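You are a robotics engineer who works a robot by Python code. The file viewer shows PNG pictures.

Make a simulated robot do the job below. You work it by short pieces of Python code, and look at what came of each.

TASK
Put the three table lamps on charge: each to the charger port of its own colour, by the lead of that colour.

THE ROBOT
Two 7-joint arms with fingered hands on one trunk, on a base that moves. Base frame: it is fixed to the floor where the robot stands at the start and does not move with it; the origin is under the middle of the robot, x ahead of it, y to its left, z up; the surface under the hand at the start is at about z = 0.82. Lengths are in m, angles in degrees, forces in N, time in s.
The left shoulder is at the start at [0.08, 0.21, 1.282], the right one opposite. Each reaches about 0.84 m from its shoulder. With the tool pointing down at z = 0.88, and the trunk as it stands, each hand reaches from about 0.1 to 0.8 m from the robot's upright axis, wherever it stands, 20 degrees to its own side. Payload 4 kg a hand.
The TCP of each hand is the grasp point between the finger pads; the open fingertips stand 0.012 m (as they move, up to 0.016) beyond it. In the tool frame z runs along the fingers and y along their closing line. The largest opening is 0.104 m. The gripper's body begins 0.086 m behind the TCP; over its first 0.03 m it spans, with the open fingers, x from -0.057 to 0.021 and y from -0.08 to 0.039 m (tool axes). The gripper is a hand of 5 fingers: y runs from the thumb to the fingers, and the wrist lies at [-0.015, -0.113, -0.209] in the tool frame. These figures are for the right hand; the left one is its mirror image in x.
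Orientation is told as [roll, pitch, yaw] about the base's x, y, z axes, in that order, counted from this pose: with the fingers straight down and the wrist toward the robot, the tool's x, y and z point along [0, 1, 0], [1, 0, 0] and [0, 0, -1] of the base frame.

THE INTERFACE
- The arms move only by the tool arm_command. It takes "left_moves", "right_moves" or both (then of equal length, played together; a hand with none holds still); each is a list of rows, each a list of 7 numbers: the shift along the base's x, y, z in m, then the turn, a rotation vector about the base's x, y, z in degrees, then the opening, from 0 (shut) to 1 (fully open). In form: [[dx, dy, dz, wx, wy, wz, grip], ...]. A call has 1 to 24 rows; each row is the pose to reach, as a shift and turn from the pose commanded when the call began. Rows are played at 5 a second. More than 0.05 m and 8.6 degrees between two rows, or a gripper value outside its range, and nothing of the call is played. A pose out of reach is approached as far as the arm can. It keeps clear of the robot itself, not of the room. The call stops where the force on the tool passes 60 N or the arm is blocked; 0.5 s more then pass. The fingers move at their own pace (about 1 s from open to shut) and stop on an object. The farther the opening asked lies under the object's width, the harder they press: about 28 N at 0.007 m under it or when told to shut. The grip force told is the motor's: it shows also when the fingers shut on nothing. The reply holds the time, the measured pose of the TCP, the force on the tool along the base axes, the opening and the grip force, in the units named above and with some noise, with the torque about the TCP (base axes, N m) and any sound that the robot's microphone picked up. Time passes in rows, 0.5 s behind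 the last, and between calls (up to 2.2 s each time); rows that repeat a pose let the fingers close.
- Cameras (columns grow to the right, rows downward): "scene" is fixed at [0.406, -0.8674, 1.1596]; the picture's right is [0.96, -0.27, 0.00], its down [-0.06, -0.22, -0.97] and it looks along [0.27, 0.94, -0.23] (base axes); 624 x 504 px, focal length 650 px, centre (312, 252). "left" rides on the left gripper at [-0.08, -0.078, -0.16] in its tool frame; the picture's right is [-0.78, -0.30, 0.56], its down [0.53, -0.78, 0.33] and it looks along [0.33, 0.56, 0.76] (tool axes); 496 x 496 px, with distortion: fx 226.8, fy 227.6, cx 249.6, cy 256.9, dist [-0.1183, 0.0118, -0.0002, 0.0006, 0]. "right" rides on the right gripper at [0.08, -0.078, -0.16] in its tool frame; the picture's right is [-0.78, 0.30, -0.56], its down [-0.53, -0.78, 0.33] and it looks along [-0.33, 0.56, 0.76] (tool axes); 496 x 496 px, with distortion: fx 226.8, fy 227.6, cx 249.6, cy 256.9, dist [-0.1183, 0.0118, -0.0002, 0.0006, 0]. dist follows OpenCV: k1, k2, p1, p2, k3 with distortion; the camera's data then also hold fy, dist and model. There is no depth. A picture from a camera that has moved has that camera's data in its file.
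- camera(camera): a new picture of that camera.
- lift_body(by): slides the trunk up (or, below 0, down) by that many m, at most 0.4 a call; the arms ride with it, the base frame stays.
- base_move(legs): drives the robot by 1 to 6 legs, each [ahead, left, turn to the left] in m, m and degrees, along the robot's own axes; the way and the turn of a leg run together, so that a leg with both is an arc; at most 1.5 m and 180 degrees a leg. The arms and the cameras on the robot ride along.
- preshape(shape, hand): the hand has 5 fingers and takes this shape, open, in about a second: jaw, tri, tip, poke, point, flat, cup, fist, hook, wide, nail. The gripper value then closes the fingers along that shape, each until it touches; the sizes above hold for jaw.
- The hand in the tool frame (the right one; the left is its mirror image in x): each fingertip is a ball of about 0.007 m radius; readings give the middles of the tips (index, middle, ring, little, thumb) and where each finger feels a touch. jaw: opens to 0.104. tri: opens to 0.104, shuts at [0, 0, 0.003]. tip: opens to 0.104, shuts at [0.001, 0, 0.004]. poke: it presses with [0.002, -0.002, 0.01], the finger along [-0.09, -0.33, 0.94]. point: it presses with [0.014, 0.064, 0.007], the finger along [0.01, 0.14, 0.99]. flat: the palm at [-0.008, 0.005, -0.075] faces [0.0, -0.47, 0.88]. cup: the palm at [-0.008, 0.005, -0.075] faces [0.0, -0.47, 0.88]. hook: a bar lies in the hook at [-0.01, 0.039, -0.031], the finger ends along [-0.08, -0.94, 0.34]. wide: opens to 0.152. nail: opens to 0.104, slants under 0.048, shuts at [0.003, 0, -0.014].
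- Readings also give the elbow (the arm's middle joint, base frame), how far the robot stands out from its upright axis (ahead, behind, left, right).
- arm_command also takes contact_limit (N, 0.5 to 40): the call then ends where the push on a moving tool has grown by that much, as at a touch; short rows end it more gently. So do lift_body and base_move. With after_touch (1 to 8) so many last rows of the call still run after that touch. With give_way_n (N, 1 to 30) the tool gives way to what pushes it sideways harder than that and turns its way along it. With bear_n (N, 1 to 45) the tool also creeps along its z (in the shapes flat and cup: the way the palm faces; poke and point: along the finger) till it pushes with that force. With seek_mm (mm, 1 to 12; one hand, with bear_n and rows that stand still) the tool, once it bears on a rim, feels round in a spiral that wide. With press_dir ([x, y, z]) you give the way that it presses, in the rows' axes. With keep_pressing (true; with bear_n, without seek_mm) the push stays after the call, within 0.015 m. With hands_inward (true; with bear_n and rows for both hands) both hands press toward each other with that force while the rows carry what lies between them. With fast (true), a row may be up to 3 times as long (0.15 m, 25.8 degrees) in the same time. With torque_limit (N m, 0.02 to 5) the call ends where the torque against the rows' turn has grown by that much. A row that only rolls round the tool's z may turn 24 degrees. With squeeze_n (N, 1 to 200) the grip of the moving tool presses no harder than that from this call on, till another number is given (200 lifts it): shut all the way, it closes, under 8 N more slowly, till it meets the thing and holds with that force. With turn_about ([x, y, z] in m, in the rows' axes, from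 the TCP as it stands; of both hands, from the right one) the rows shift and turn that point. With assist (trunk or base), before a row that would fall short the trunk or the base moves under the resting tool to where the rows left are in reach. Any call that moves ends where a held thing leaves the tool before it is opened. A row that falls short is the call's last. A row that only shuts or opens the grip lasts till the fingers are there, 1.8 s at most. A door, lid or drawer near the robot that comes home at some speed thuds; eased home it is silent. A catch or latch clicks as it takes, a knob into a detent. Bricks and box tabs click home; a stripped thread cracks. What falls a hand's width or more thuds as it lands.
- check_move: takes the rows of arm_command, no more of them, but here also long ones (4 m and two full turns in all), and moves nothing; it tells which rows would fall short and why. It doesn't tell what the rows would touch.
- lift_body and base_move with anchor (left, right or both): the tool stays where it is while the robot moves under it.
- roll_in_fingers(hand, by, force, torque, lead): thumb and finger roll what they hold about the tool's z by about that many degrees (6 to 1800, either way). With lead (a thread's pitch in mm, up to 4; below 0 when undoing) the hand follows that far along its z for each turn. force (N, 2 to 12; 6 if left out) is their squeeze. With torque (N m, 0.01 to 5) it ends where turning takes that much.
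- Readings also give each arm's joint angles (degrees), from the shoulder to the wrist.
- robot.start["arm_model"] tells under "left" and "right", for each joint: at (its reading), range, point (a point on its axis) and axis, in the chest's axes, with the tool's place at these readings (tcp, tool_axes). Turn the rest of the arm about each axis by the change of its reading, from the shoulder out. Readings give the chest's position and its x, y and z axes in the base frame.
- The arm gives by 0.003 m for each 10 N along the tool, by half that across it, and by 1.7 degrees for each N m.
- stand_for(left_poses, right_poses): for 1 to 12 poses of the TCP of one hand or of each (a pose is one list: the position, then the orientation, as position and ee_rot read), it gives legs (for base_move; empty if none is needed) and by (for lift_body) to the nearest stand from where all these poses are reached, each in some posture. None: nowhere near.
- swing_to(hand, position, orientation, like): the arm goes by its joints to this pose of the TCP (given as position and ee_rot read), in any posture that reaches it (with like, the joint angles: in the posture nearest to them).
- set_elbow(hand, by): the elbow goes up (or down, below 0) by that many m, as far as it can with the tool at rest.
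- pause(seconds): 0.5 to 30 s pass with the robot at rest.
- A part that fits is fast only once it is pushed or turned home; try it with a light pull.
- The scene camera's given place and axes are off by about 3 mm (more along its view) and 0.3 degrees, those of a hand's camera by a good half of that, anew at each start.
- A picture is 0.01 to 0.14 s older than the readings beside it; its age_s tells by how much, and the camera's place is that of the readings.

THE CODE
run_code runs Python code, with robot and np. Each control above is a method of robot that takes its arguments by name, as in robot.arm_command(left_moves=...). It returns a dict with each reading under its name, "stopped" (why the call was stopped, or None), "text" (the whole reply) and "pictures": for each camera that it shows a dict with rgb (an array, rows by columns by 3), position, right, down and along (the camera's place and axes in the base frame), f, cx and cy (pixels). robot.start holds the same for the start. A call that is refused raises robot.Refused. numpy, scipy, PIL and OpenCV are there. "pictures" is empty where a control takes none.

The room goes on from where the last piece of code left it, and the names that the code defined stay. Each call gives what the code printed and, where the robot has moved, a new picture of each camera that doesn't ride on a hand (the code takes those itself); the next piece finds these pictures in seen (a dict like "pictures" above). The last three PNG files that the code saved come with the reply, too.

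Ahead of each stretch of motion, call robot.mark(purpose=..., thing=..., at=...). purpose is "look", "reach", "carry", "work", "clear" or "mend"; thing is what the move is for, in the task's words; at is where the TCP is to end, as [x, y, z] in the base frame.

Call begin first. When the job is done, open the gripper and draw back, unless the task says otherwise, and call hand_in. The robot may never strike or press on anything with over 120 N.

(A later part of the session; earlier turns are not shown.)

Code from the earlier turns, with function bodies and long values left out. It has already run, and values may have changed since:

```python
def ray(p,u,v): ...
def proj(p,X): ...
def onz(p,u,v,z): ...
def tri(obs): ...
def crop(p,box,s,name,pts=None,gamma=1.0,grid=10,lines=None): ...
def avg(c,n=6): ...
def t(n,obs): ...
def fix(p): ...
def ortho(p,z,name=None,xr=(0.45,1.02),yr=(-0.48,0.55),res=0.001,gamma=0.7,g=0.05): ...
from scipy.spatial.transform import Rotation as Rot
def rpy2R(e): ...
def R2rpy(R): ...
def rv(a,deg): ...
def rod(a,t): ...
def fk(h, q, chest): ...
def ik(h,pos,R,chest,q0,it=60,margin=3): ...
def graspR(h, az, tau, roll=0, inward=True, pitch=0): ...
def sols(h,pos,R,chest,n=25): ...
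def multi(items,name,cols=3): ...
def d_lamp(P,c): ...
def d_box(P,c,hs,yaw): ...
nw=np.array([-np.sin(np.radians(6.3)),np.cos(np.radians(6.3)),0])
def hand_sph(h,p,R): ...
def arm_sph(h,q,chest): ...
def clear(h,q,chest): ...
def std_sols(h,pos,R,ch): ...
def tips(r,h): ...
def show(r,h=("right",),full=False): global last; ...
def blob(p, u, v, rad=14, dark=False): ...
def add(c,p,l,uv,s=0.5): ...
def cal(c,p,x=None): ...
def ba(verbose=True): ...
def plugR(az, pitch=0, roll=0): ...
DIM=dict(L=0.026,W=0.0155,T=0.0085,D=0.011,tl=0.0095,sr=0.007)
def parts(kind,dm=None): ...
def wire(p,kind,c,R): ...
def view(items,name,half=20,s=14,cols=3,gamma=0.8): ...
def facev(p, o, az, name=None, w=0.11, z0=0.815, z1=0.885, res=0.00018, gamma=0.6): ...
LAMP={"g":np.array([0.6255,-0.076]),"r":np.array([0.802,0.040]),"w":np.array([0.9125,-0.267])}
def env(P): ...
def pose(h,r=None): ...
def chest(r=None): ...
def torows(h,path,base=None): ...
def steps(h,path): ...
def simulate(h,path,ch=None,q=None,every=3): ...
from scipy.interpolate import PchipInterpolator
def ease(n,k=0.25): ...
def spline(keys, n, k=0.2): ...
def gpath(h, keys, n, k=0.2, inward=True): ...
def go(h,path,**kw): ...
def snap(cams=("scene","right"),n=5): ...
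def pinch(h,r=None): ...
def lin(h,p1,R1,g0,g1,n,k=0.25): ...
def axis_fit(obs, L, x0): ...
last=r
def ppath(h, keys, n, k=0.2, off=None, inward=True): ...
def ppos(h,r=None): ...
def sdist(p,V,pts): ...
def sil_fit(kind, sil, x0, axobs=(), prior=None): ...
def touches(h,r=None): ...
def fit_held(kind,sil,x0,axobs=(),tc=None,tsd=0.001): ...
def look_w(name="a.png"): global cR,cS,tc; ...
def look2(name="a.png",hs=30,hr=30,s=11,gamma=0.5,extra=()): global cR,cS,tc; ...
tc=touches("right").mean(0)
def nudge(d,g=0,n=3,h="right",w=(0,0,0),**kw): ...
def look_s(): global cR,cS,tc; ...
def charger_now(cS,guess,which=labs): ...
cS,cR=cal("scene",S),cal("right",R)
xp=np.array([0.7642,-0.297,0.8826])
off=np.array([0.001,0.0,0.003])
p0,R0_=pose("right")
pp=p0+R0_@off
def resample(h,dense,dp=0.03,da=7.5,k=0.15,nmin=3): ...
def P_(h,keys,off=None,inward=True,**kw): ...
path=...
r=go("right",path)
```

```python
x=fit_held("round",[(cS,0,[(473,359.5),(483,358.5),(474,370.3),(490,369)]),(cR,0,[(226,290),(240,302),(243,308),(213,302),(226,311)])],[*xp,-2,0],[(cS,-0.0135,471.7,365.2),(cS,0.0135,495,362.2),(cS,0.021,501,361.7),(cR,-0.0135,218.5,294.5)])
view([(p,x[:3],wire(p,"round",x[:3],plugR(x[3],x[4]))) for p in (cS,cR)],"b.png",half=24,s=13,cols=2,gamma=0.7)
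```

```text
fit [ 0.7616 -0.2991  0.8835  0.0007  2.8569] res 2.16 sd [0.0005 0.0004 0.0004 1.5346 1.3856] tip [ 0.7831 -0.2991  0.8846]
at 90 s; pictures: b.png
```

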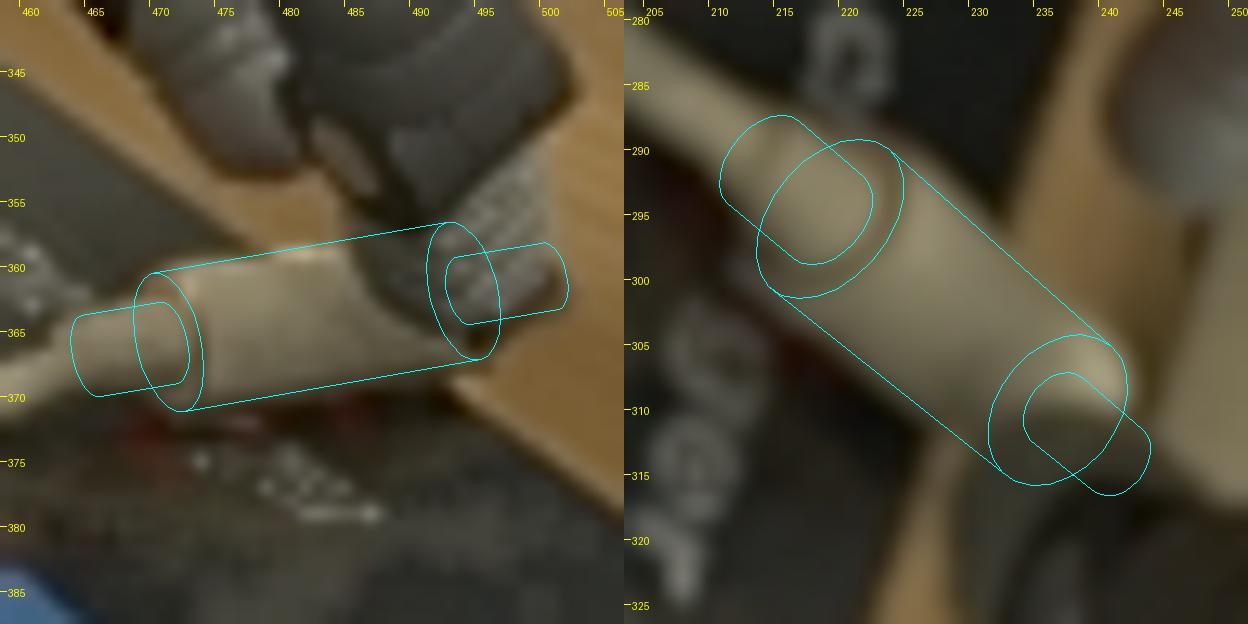

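```python
r=nudge([-2.7,-2.5,-8.5],g=0.19,n=3); print(ppos("right"))
r=robot.arm_command(right_moves=[[0,0,0,0,0,0,0.19]]*2+[[0,0,0,0,0,0,0]]*2,bear_n=3,press_dir=[0,0,-1],squeeze_n=8); show(r)
look2(gamma=0.7)
```

```text
t 90.7 stopped: None
  right pos [0.7621, -0.2987, 0.8891] rot [-26.9, -0.2, 87.7] F [-0.2, 0.6, 0.4] T [-0.02, -0.03, 0.02] w 0.0178 gf 0.1
   q [24.9, 11.6, -24.7, 82.9, 35.8, -59.7, -86.9] elbow [0.3897, -0.5036, 1.043] tips [0.0003, 0.0156, 0.0034] [0.0001, -0.0153, 0.0035]
  > right_touch: [-, -, -, -, [0.0034, -0.0201, 0.0115]]
  > right joints allow a turn about the tool's z of: [50.0, -190.0]
[ 0.7635 -0.2986  0.8859]
t 92.0 stopped: None
  right pos [0.7626, -0.2981, 0.8897] rot [-27.1, -0.4, 87.8] F [0.4, 2.3, 3.0] T [0.04, -0.03, 0.01] w 0.0031 gf 5.1
   q [24.8, 11.5, -24.7, 82.9, 36.0, -59.5, -87.0] elbow [0.3897, -0.5036, 1.043] tips [0.0001, 0.0124, 0.0048] [-0.0002, -0.0112, 0.0026]
  > right_touch: [[0.0022, 0.0111, 0.011], -, -, -, [0.0009, -0.0047, 0.0048]]
  > right joints allow a turn about the tool's z of: [50.0, -190.0]
tips [[ 0.7652 -0.2858  0.8855]
 [ 0.7635 -0.3093  0.8874]] touch [[ 0.7661 -0.2871  0.879 ]
 [ 0.7638 -0.3028  0.885 ]]
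at 92 s; pictures: scene, a.png
```

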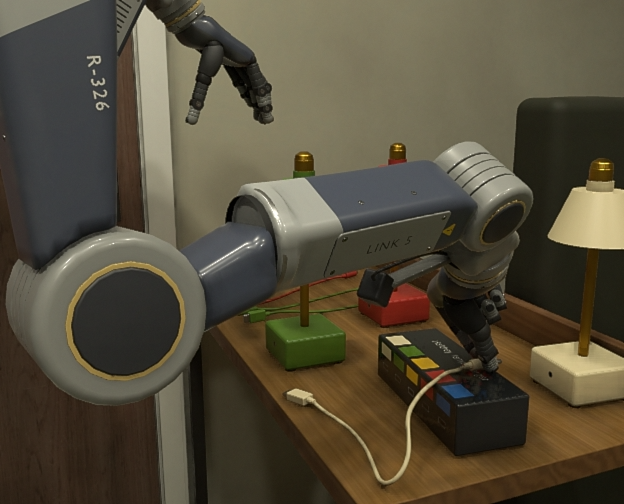

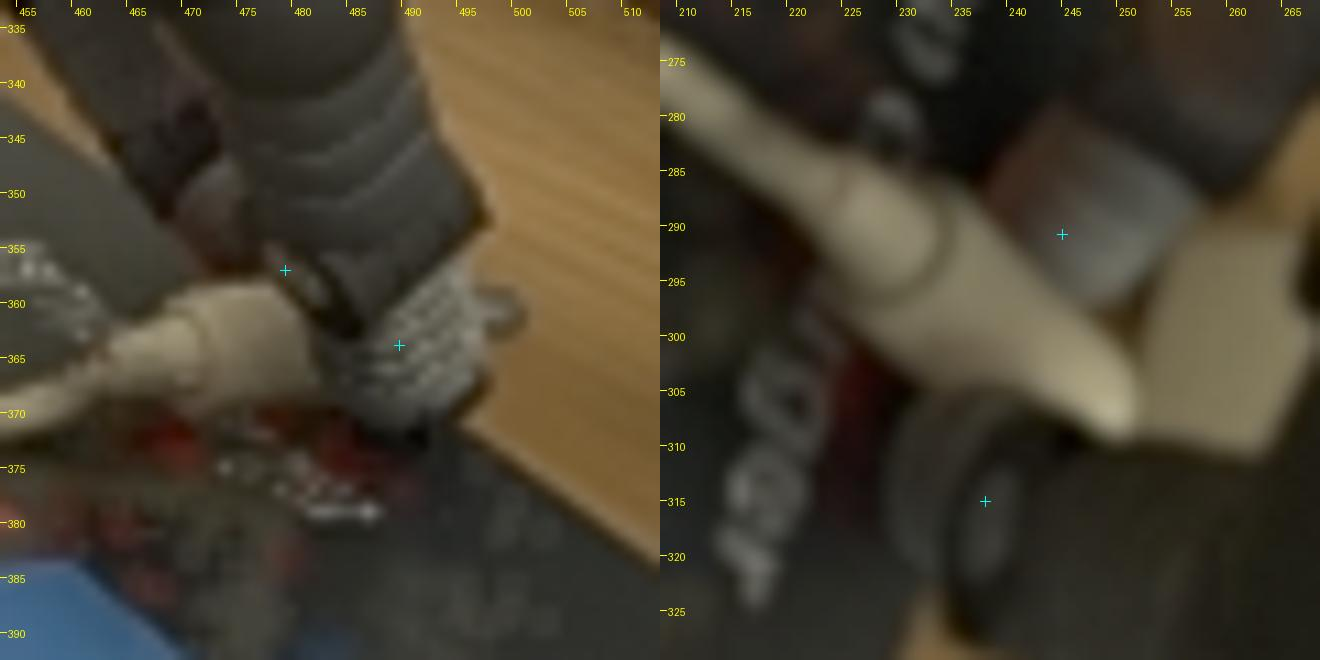

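```python
robot.mark(purpose="carry",thing="round plug of the white lead to the white lamp",at=[0.843,-0.267,0.852])
p0,R0_=pose("right"); off=R0_.T@(np.array([0.763,-0.2978,0.8835])-p0); pp=p0+R0_@off; print(off)
path=P_("right",[[0,*pp,-2.2,27.1,0.4,0],[0.15,0.765,-0.2975,0.892,-2,27,0,0],[0.6,0.825,-0.275,0.885,0,27,0,0],[1,0.842,-0.2672,0.853,1,27,0,0]],off,dp=0.012)
simulate("right",path,every=5)
r=go("right",path); look2(gamma=0.55)
```

```text
[0.0025 0.0003 0.0057]
rows 11 max step [0.012  0.4336]
0 [ 0.763 -0.298  0.894] True [ 25.  12. -25.  83.  36. -60. -86.] [ 0.39 -0.5   1.05] (0.051, 'charger', 'hand')
5 [ 0.814 -0.279  0.894] True [ 21.  24. -25.  69.  41. -57. -87.] [ 0.45 -0.5   1.06] (0.035, 'lamp_w', 'hand')
10 [ 0.842 -0.267  0.859] True [ 17.  30. -25.  54.  47. -50. -94.] [ 0.48 -0.5   1.07] (0.015, 'charger', 'hand')
worst (0.015, 'charger', 'hand', 10)
t 95.0 stopped: stopped in row 11 (right hand): the held thing left the tool; the commanded pose is now the measured one
  right pos [0.8429, -0.2669, 0.8598] rot [-26.5, 0.5, 91.2] F [0.3, -0.4, 0.0] T [-0.03, -0.02, -0.01] w 0.0004 gf 2.5
   q [16.8, 29.9, -24.5, 55.1, 46.1, -51.0, -93.0] elbow [0.4832, -0.4946, 1.0778] tips [0.001, 0.0067, 0.0054] [0.0, -0.0079, 0.0033]
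  > right joints allow a turn about the tool's z of: [50.0, -80.0]
  > stopped in row 11 (right hand): the held thing left the tool; the commanded pose is now the measured one
tips [[ 0.8443 -0.2602  0.8545]
 [ 0.8445 -0.2748  0.8569]] touch []
at 95 s; pictures: scene, a.png
```

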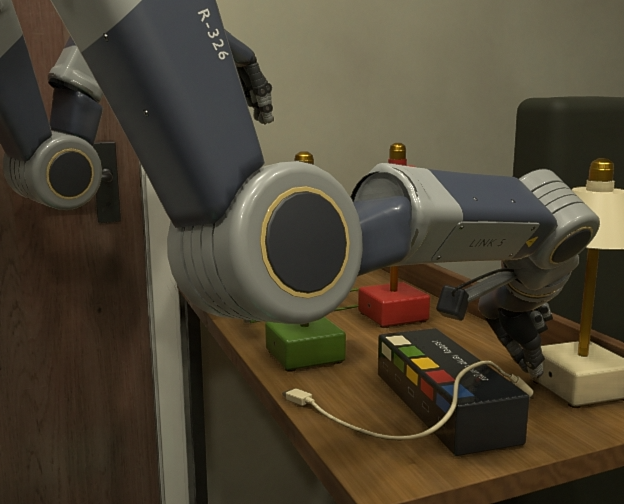

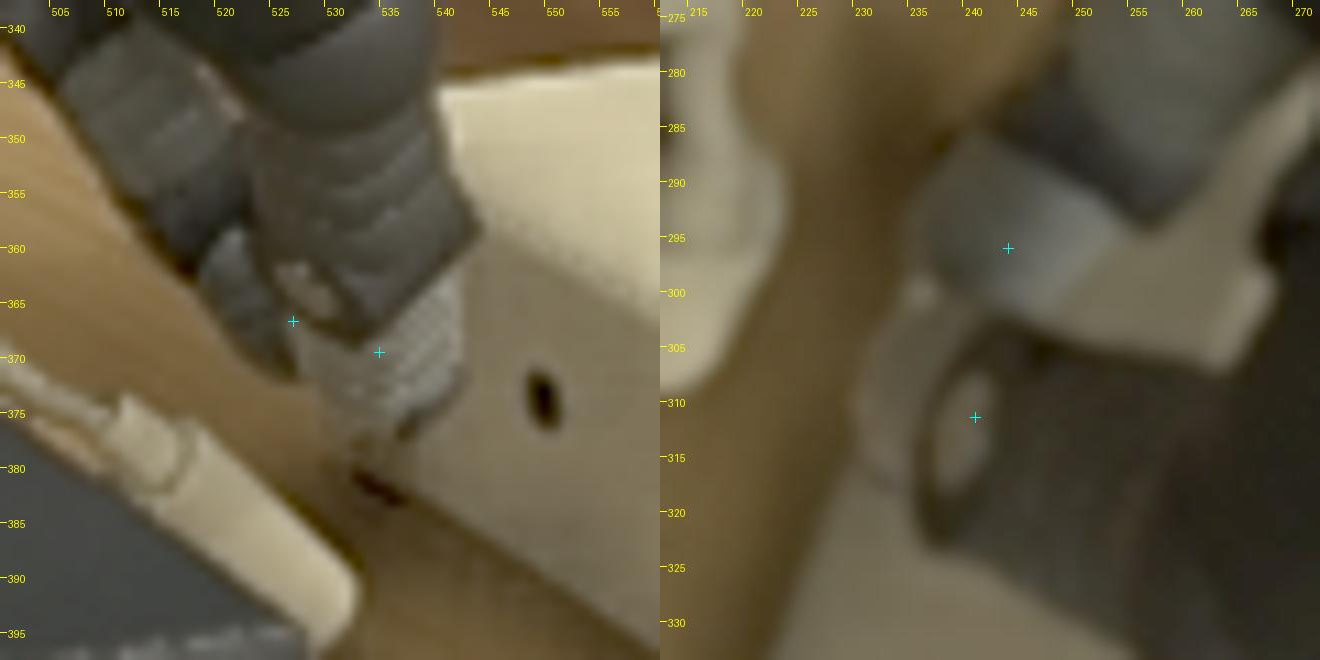

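```python
L_=snap(("left",),6)[0];cL=cal("left",L_)
multi([(cS,(490,355,545,410),11,dict(gamma=0.7)),(cR,(190,265,245,320),11,dict(gamma=0.7)),(cL,(450,125,496,180),11,dict(gamma=0.6))],"a.png",3)
```

```text
at 95 s; pictures: a.png
```

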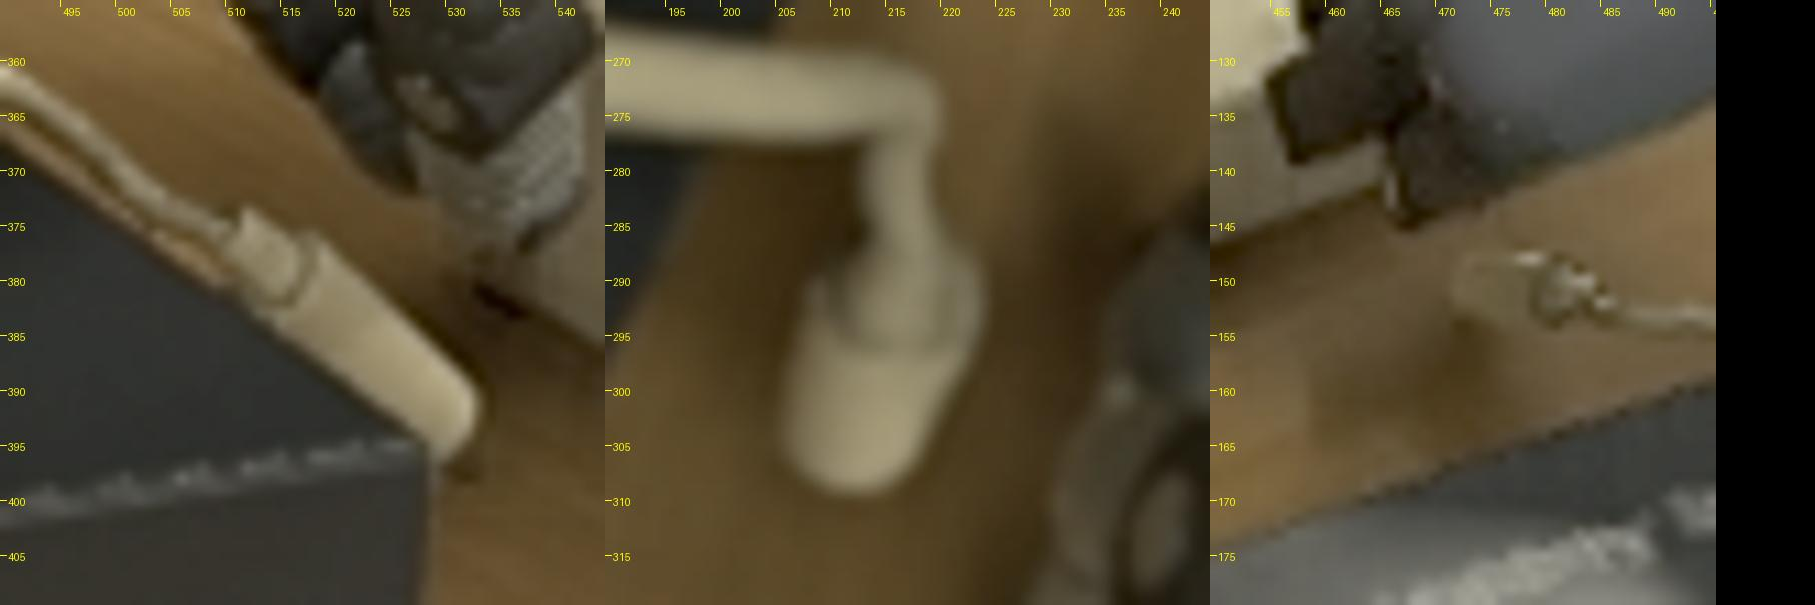

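```python
x=fit_held("round",[(cS,0,[(518.5,375.8),(525,381.7),(531.5,388),(533,391.5),(531,395.7),(513,383.5)]),(cR,0,[(208,290),(206,300),(206.3,306),(212,309.3),(217.5,306),(221.5,297),(224,291),(221.5,287)]),(cL,0,[(471.3,150),(474,147.7),(479,147.5),(474,153)])],[0.822,-0.275,0.84,0,-40],[(cS,-0.0135,515.3,379.3),(cR,-0.0135,216,291.5),(cL,-0.0135,481,150.7)])
view([(p,x[:3],wire(p,"round",x[:3],plugR(x[3],x[4]))) for p in (cS,cR,cL)],"b.png",half=20,s=12,cols=3,gamma=0.7)
off=np.array([0.0007,0,0.0035])
for tau,roll in [(0,0),(0,12),(5,0),(5,12),(8,8)]:
    Rg=graspR("right",x[3],tau,roll); p1=x[:3]-Rg@off
    q,ok=ik("right",p1,Rg,chest(),last["right_joint angles"]); print(tau,roll,ok,q.round(),clear("right",q,chest()))
for tau,roll in [(40,0),(45,0),(45,-10),(40,-10)]:
    Rg=graspR("right",1,tau,roll); p1=np.array([0.845,-0.267,0.845])-Rg@off
    q,ok=ik("right",p1,Rg,chest(),last["right_joint angles"]); print("socket",tau,roll,ok,q.round(),p1+Rg@[0.08,-0.078,-0.16])
```

```text
fit [  0.8302  -0.2719   0.8363  -2.2753 -43.7004] res 2.02 sd [0.0004 0.0003 0.0004 1.509  0.7511] tip [ 0.8457 -0.2726  0.8214] 
0 0 True [ 10.  50. -20.  21.  56. -63. -89.] (0.005, 'lamp_w', 'hand')
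0 12 True [  13.   50.  -17.   15.   69.  -65. -104.] (0.011, 'charger', 'hand')
5 0 True [ 12.  44. -22.  31.  54. -61. -87.] (0.005, 'charger', 'hand')
5 12 True [  15.   43.  -18.   27.   67.  -62. -101.] (0.008, 'charger', 'hand')
8 8 True [ 15.  40. -20.  34.  62. -60. -96.] (0.007, 'charger', 'hand')
socket 40 0 True [  17.   22.  -25.   58.   49.  -36. -106.] [ 0.6805 -0.3479  0.9193]
socket 45 0 True [  18.   20.  -26.   59.   51.  -31. -112.] [ 0.6747 -0.348   0.9045]
socket 45 -10 True [ 15.  22. -29.  60.  30. -34. -95.] [ 0.6745 -0.3365  0.9172]
socket 40 -10 True [ 15.  24. -28.  59.  31. -39. -91.] [ 0.6803 -0.3338  0.9317]
at 95 s; pictures: b.png
```

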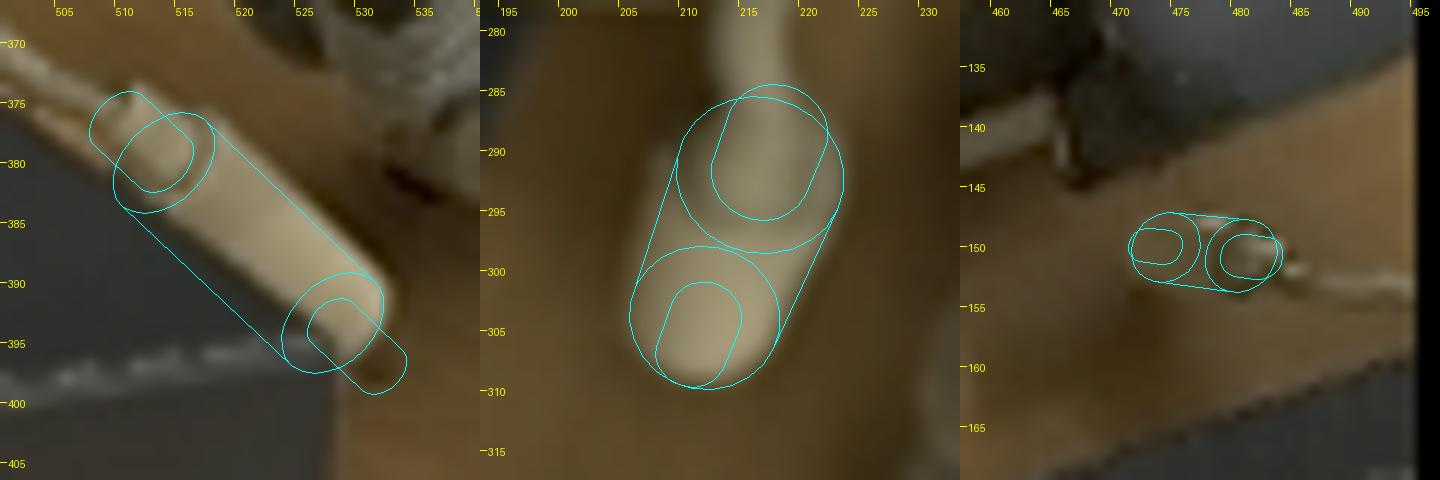

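```python
CH=np.array([0.735,-0.266])
def env(P):
    D={"lamp_"+k:d_lamp(P+[0,0,0.004],c) for k,c in LAMP.items()}
    D["wall"]=-(P-np.array([0.49,0.39,0]))@nw
    D["handle"]=d_box(P,(0.315,0.36,1.016),(0.07,0.035,0.015),6.3)
    D["charger"]=d_box(P,(*CH,0.85),(0.039,0.099,0.027),0)
    for k,yw in (("g",6),("r",8),("w",1)): D["base_"+k]=d_box(P,(*LAMP[k],0.842),(0.042,0.042,0.021),yw)
    D["table"]=d_box(P,(0.74,0.012,0.8055),(0.2,0.405,0.016),6.3)
    D["rail"]=d_box(P,(0.937,0.034,0.846),(0.01,0.405,0.03),6.3)
    return D
robot.mark(purpose="mend",thing="round plug of the white lead",at=[0.83,-0.272,0.841])
p0,R0_=pose("right"); pp=p0+R0_@off
path=P_("right",[[0,*pp,1.2,26.5,0,0.1],[0.45,0.833,-0.271,0.853,-2,14,2,0.26],[1,0.830,-0.272,0.838,-5.5,2,4,0.23]],off,dp=0.008,da=6)
simulate("right",path,every=3)
r=go("right",path); look2(gamma=0.6)
```

```text
rows 7 max step [0.0055 4.8351]
0 [ 0.841 -0.268  0.86 ] True [ 16.  31. -24.  53.  48. -52. -93.] [ 0.49 -0.49  1.08] (0.027, 'lamp_w', 'hand')
3 [ 0.832 -0.271  0.855] True [ 15.  37. -22.  44.  52. -60. -87.] [ 0.52 -0.49  1.09] (0.016, 'lamp_w', 'hand')
6 [ 0.831 -0.272  0.842] True [ 13.  44. -19.  29.  57. -62. -88.] [ 0.54 -0.48  1.12] (0.015, 'lamp_w', 'hand')
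worst (0.014, 'lamp_w', 'hand', 4)
t 96.8 stopped: None
  right pos [0.83, -0.2723, 0.8417] rot [-2.0, -4.3, 84.5] F [0.5, 0.1, 0.5] T [0.01, 0.02, 0.01] w 0.0236 gf 0.1
   q [13.6, 42.9, -19.2, 31.8, 56.8, -62.7, -87.2] elbow [0.5403, -0.4823, 1.1099] tips [-0.0004, 0.0172, 0.0043] [-0.001, -0.019, 0.0032]
  > right joints allow a turn about the tool's z of: [160.0, -20.0]
tips [[ 0.8322 -0.255   0.8387]
 [ 0.8293 -0.291   0.8371]] touch []
at 97 s; pictures: scene, a.png
```

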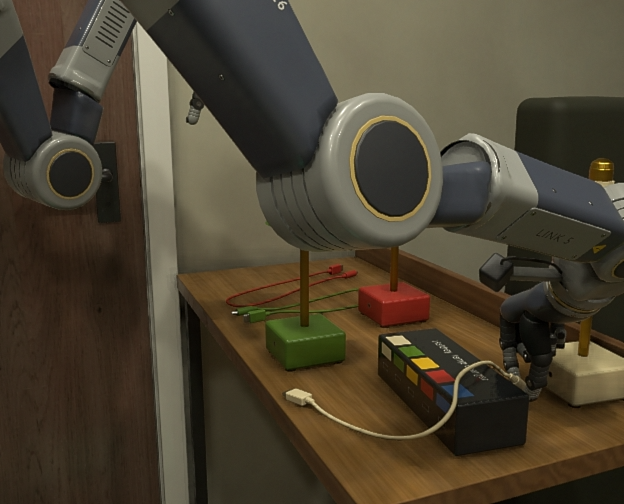

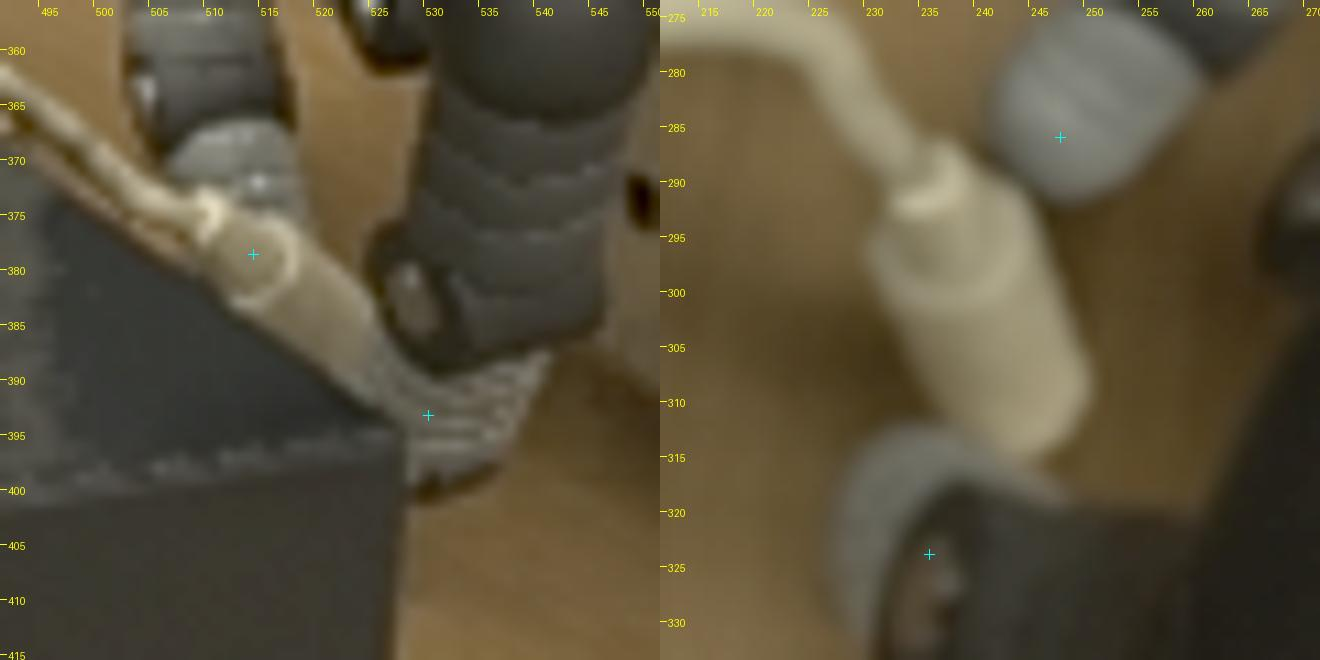

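```python
r=robot.arm_command(right_moves=[[-0.0005,0.0005,0,0,0,0,0.17],[-0.0005,0.0005,0,0,0,0,0],[-0.0005,0.0005,0,0,0,0,0]],squeeze_n=8); show(r); look2(gamma=0.6)
```

```text
t 98.5 stopped: None
  right pos [0.8298, -0.2726, 0.8417] rot [-2.0, -4.2, 84.4] F [-0.3, -0.3, 1.1] T [0.01, -0.02, -0.02] w 0.0116 gf 8.0
   q [13.7, 42.9, -19.2, 31.9, 56.7, -62.6, -87.1] elbow [0.54, -0.4845, 1.1098] tips [0.0005, 0.0105, 0.0033] [-0.0007, -0.0109, 0.0015]
  > right_touch: [[0.0006, 0.0061, 0.0036], -, -, -, [0.0006, -0.0066, 0.0036]]
  > right joints allow a turn about the tool's z of: [160.0, -20.0]
tips [[ 0.8305 -0.2619  0.8392]
 [ 0.8295 -0.2834  0.8394]] touch [[ 0.8299 -0.2662  0.8385]
 [ 0.8287 -0.2788  0.8376]]
at 99 s; pictures: scene, a.png
```

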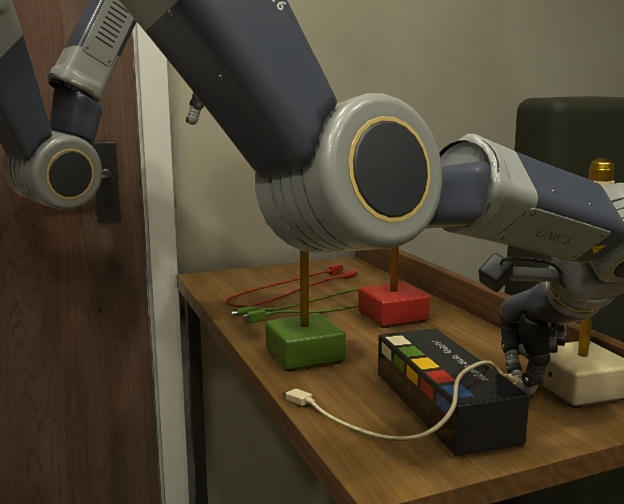

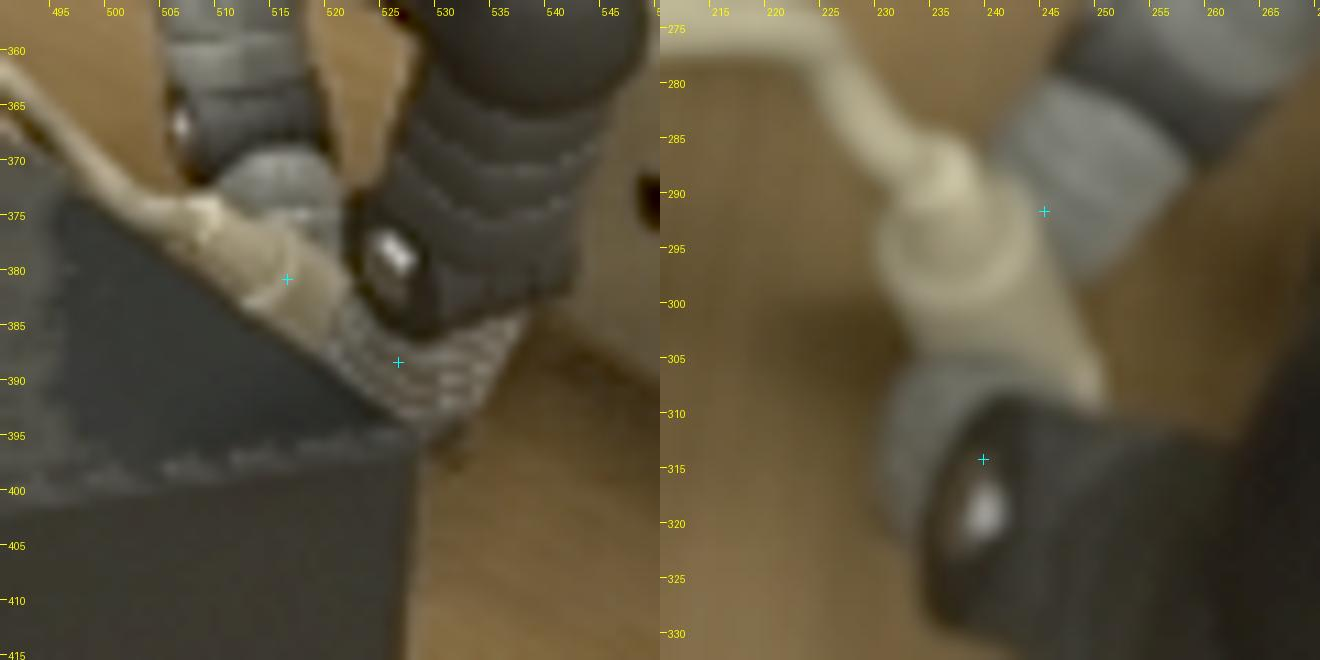

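```python
robot.mark(purpose="carry",thing="round plug of the white lead to the white lamp",at=[0.84,-0.267,0.848])
p0,R0_=pose("right"); off=R0_.T@(tc-p0)
path=P_("right",[[0,*tc,-5.6,2,4.2,0],[0.4,0.836,-0.270,0.846,-3,16,1,0],[1,0.8425,-0.2672,0.8458,1,44,-6,0]],off,dp=0.008,da=6.5)
simulate("right",path,every=4)
r=go("right",path); look2(gamma=0.55)
```

```text
rows 9 max step [0.0042 5.89  ]
0 [ 0.831 -0.272  0.844] True [ 13.  42. -20.  33.  56. -61. -87.] [ 0.54 -0.48  1.11] (0.015, 'lamp_w', 'hand')
4 [ 0.838 -0.269  0.85 ] True [ 16.  30. -25.  53.  44. -49. -89.] [ 0.48 -0.49  1.07] (0.024, 'charger', 'hand')
8 [ 0.84  -0.267  0.849] True [  17.   21.  -28.   61.   37.  -34. -100.] [ 0.44 -0.5   1.06] (0.004, 'charger', 'hand')
worst (0.004, 'charger', 'hand', 8)
t 100.8 stopped: None
  right pos [0.8394, -0.2663, 0.8486] rot [-43.9, 6.2, 91.1] F [-0.3, 1.0, 0.6] T [-0.01, 0.02, -0.01] w 0.0112 gf 7.6
   q [16.9, 20.2, -27.4, 61.7, 36.7, -34.2, -99.4] elbow [0.4385, -0.4979, 1.057] tips [0.0005, 0.0105, 0.0033] [-0.0007, -0.0109, 0.0015]
  > right_touch: [[0.0012, 0.0062, 0.0036], -, -, -, [0.0015, -0.0064, 0.0027]]
  > right joints allow a turn about the tool's z of: [160.0, -140.0]
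tips [[ 0.8411 -0.2561  0.8448]
 [ 0.8412 -0.2772  0.8492]] touch [[ 0.8409 -0.2605  0.8445]
 [ 0.8403 -0.273   0.8463]]
at 101 s; pictures: scene, a.png
```

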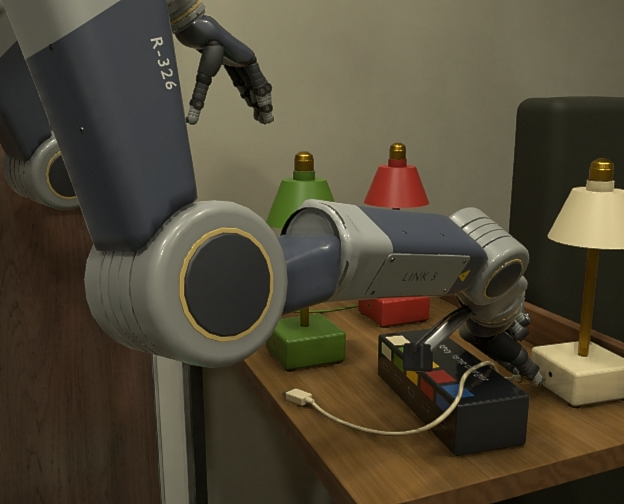

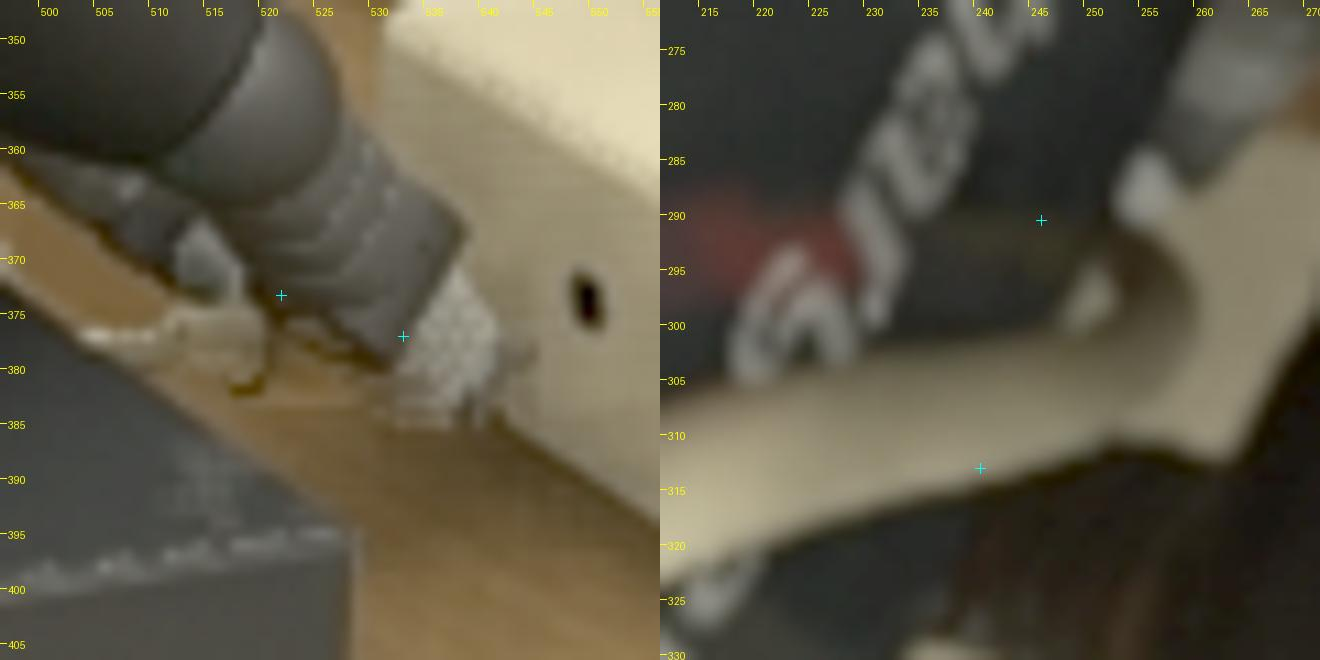

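```python
S,L_=snap(("scene","left"),10);cS,cL=cal("scene",S),cal("left",L_)
x=fit_held("round",[(cS,0,[(520,383.5),(529,383.9),(518,373.7)])],[0.84,-0.267,0.845,1,-5],[(cS,-0.0135,517.7,378.3),(cS,-0.0205,511.3,377.3),(cS,0.0215,544.7,379.5)],tc)
multi([(cS,(500,360,560,395),20,dict(gamma=0.6,lines=wire(cS,"round",x[:3],plugR(x[3],x[4])))),(cS,(500,360,560,395),20,dict(gamma=0.9))],"a.png",1)
crop(cL,(440,110,496,170),12,"b.png",gamma=0.6)
```

```text
fit [ 0.8412 -0.2677  0.8431 -5.7552 -6.9935] res 1.1 sd [0.0008 0.0009 0.0005 2.5947 1.6469] tip [ 0.8625 -0.2699  0.8405] ('pinch in plug', array([-1. ,  0.9,  2.2]))
at 101 s; pictures: a.png, b.png
```

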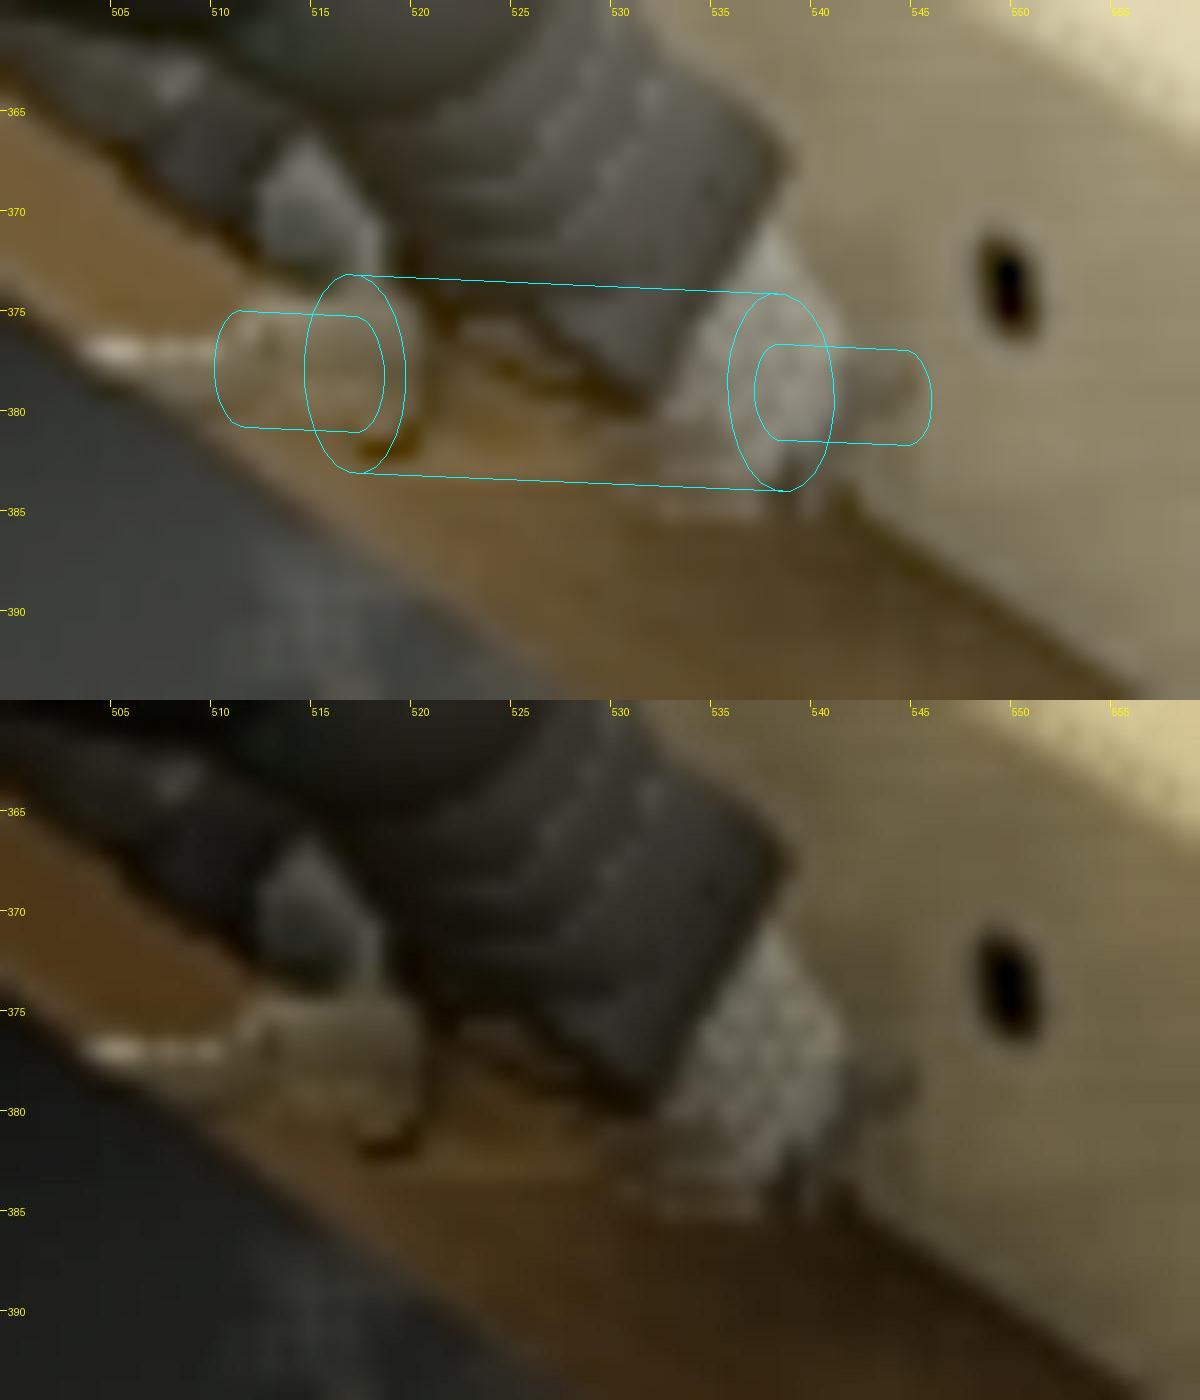

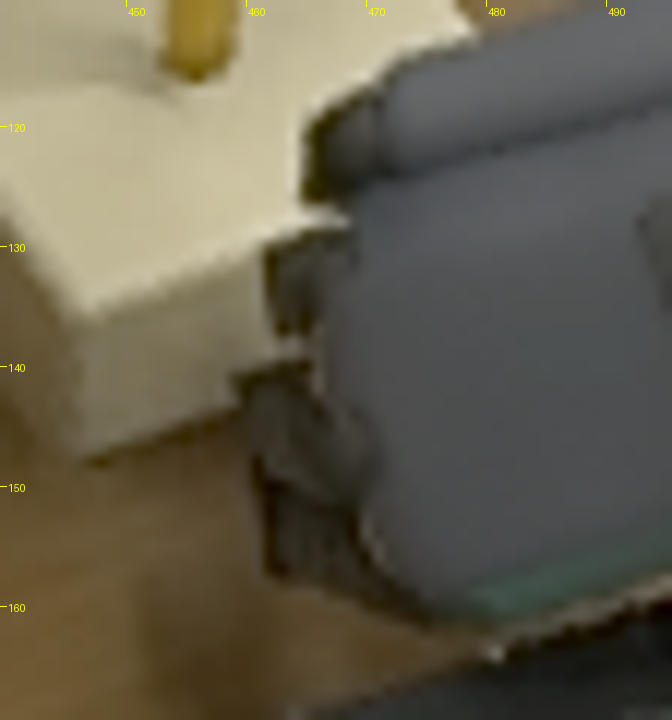

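```python
robot.mark(purpose="work",thing="round plug of the white lead into the white lamp",at=[0.856,-0.267,0.852])
r=nudge([5.5,-0.3,4.2],w=(0,-4,0),n=3)
def look_t(box=(505,358,565,393)):
    global cS,tc
    S=snap(("scene",),10)[0];cS=cal("scene",S)
    tp=tips(last,"right");tcs=touches("right");print("tips",tp[[0,4]],"touch",tcs); tc=tcs.mean(0) if len(tcs) else ppos("right")
    multi([(cS,box,20,dict(gamma=0.7))],"a.png",1)
look_t()
```

```text
t 101.9 stopped: None
  right pos [0.8456, -0.2666, 0.8529] rot [-47.9, 6.4, 90.2] F [-0.1, -0.6, -0.1] T [-0.02, 0.02, -0.04] w 0.0112 gf 8.7
   q [16.8, 19.0, -27.7, 62.1, 36.2, -29.8, -101.3] elbow [0.4307, -0.4978, 1.0572] tips [0.0005, 0.0105, 0.0033] [-0.0007, -0.0109, 0.0015]
  > right_touch: [[0.0017, 0.0064, 0.0042], -, -, -, [0.0019, -0.0057, 0.0033]]
  > right joints allow a turn about the tool's z of: [150.0, -140.0]
tips [[ 0.8477 -0.2564  0.8492]
 [ 0.8472 -0.2775  0.8536]] touch [[ 0.8476 -0.2607  0.8481]
 [ 0.8468 -0.2727  0.8499]]
at 102 s; pictures: scene, a.png
```

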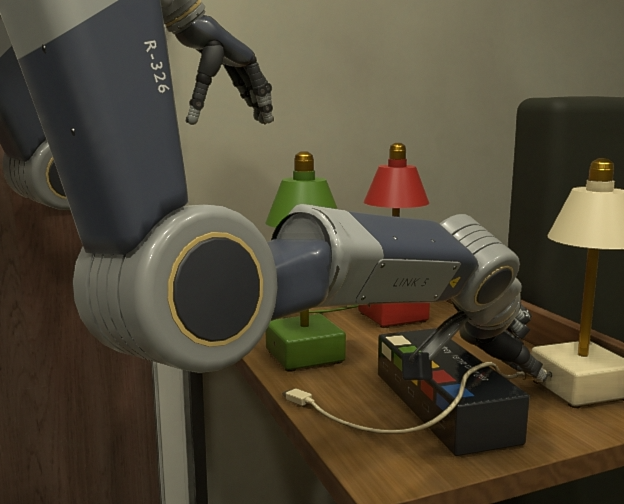

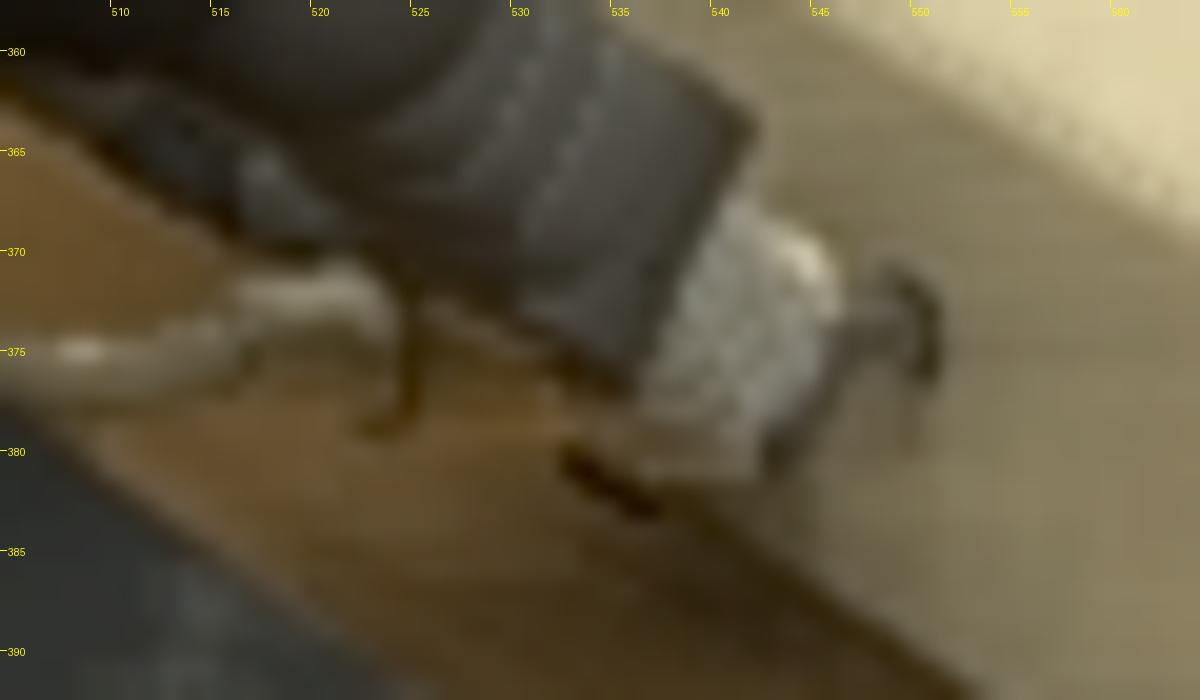

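```python
r=nudge([9.5,0,-1.2],n=6,contact_limit=5); look_t()
```

```text
t 103.7 stopped: stopped in row 6 (right hand): the force on the tool changed by as much as was asked; the commanded pose now lies on the row's line, as far along as the tool got
  right pos [0.8509, -0.2657, 0.8524] rot [-47.9, 6.4, 90.3] F [-1.5, 0.0, 0.0] T [0.0, -0.01, -0.02] w 0.0115 gf 8.0
   q [16.7, 20.0, -27.8, 60.8, 37.2, -29.6, -101.9] elbow [0.4362, -0.4973, 1.0553] tips [0.0005, 0.0105, 0.0033] [0.0007, -0.0118, 0.0011]
  > right_touch: [[0.0022, 0.0068, 0.0043], -, -, -, [0.0028, -0.0058, 0.0028]]
  > right joints allow a turn about the tool's z of: [150.0, -140.0]
  > stopped in row 6 (right hand): the force on the tool changed by as much as was asked; the commanded pose now lies on the row's line, as far along as the tool got
tips [[ 0.853  -0.2555  0.8487]
 [ 0.8513 -0.2776  0.8525]] touch [[ 0.8526 -0.2594  0.8472]
 [ 0.8511 -0.2719  0.8491]]
at 104 s; pictures: scene, a.png
```

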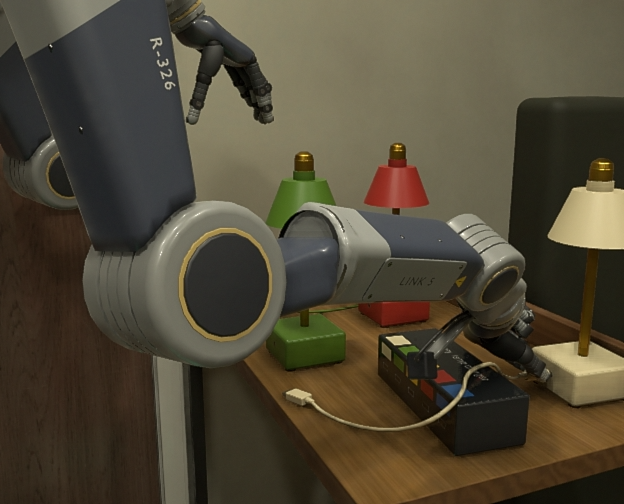

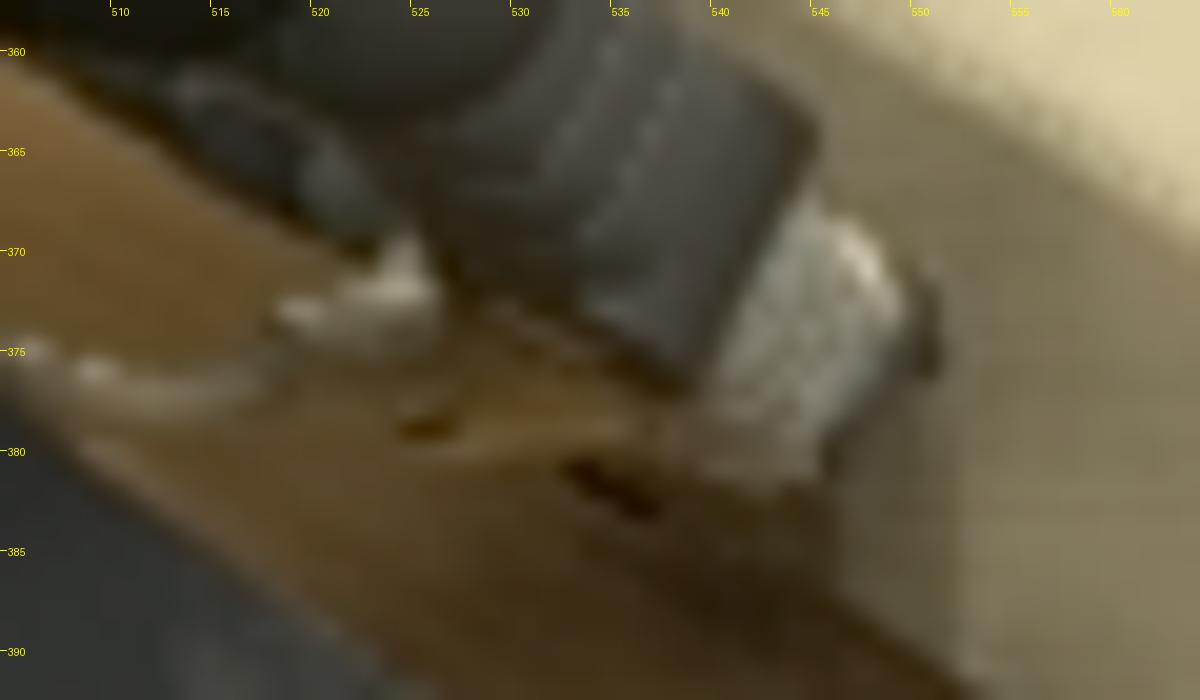

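```python
r=nudge([6.5,-1.0,-0.7],n=6,contact_limit=8); look_t()
```

```text
t 105.2 stopped: None
  right pos [0.8521, -0.2668, 0.8509] rot [-47.6, 6.4, 90.6] F [-8.4, -0.4, 1.7] T [-0.01, 0.05, 0.02] w 0.0107 gf 7.7
   q [16.6, 20.9, -27.9, 59.6, 38.1, -29.7, -102.4] elbow [0.4423, -0.4961, 1.0547] tips [0.0005, 0.0105, 0.0033] [0.0016, -0.0111, 0.002]
  > right_touch: [[0.0022, 0.0057, 0.0041], -, -, -, [0.0024, -0.0057, 0.0037]]
  > right joints allow a turn about the tool's z of: [140.0, -130.0]
tips [[ 0.8541 -0.2566  0.8472]
 [ 0.8526 -0.2781  0.8496]] touch [[ 0.8536 -0.2616  0.8459]
 [ 0.8533 -0.2729  0.8473]]
at 105 s; pictures: scene, a.png
```

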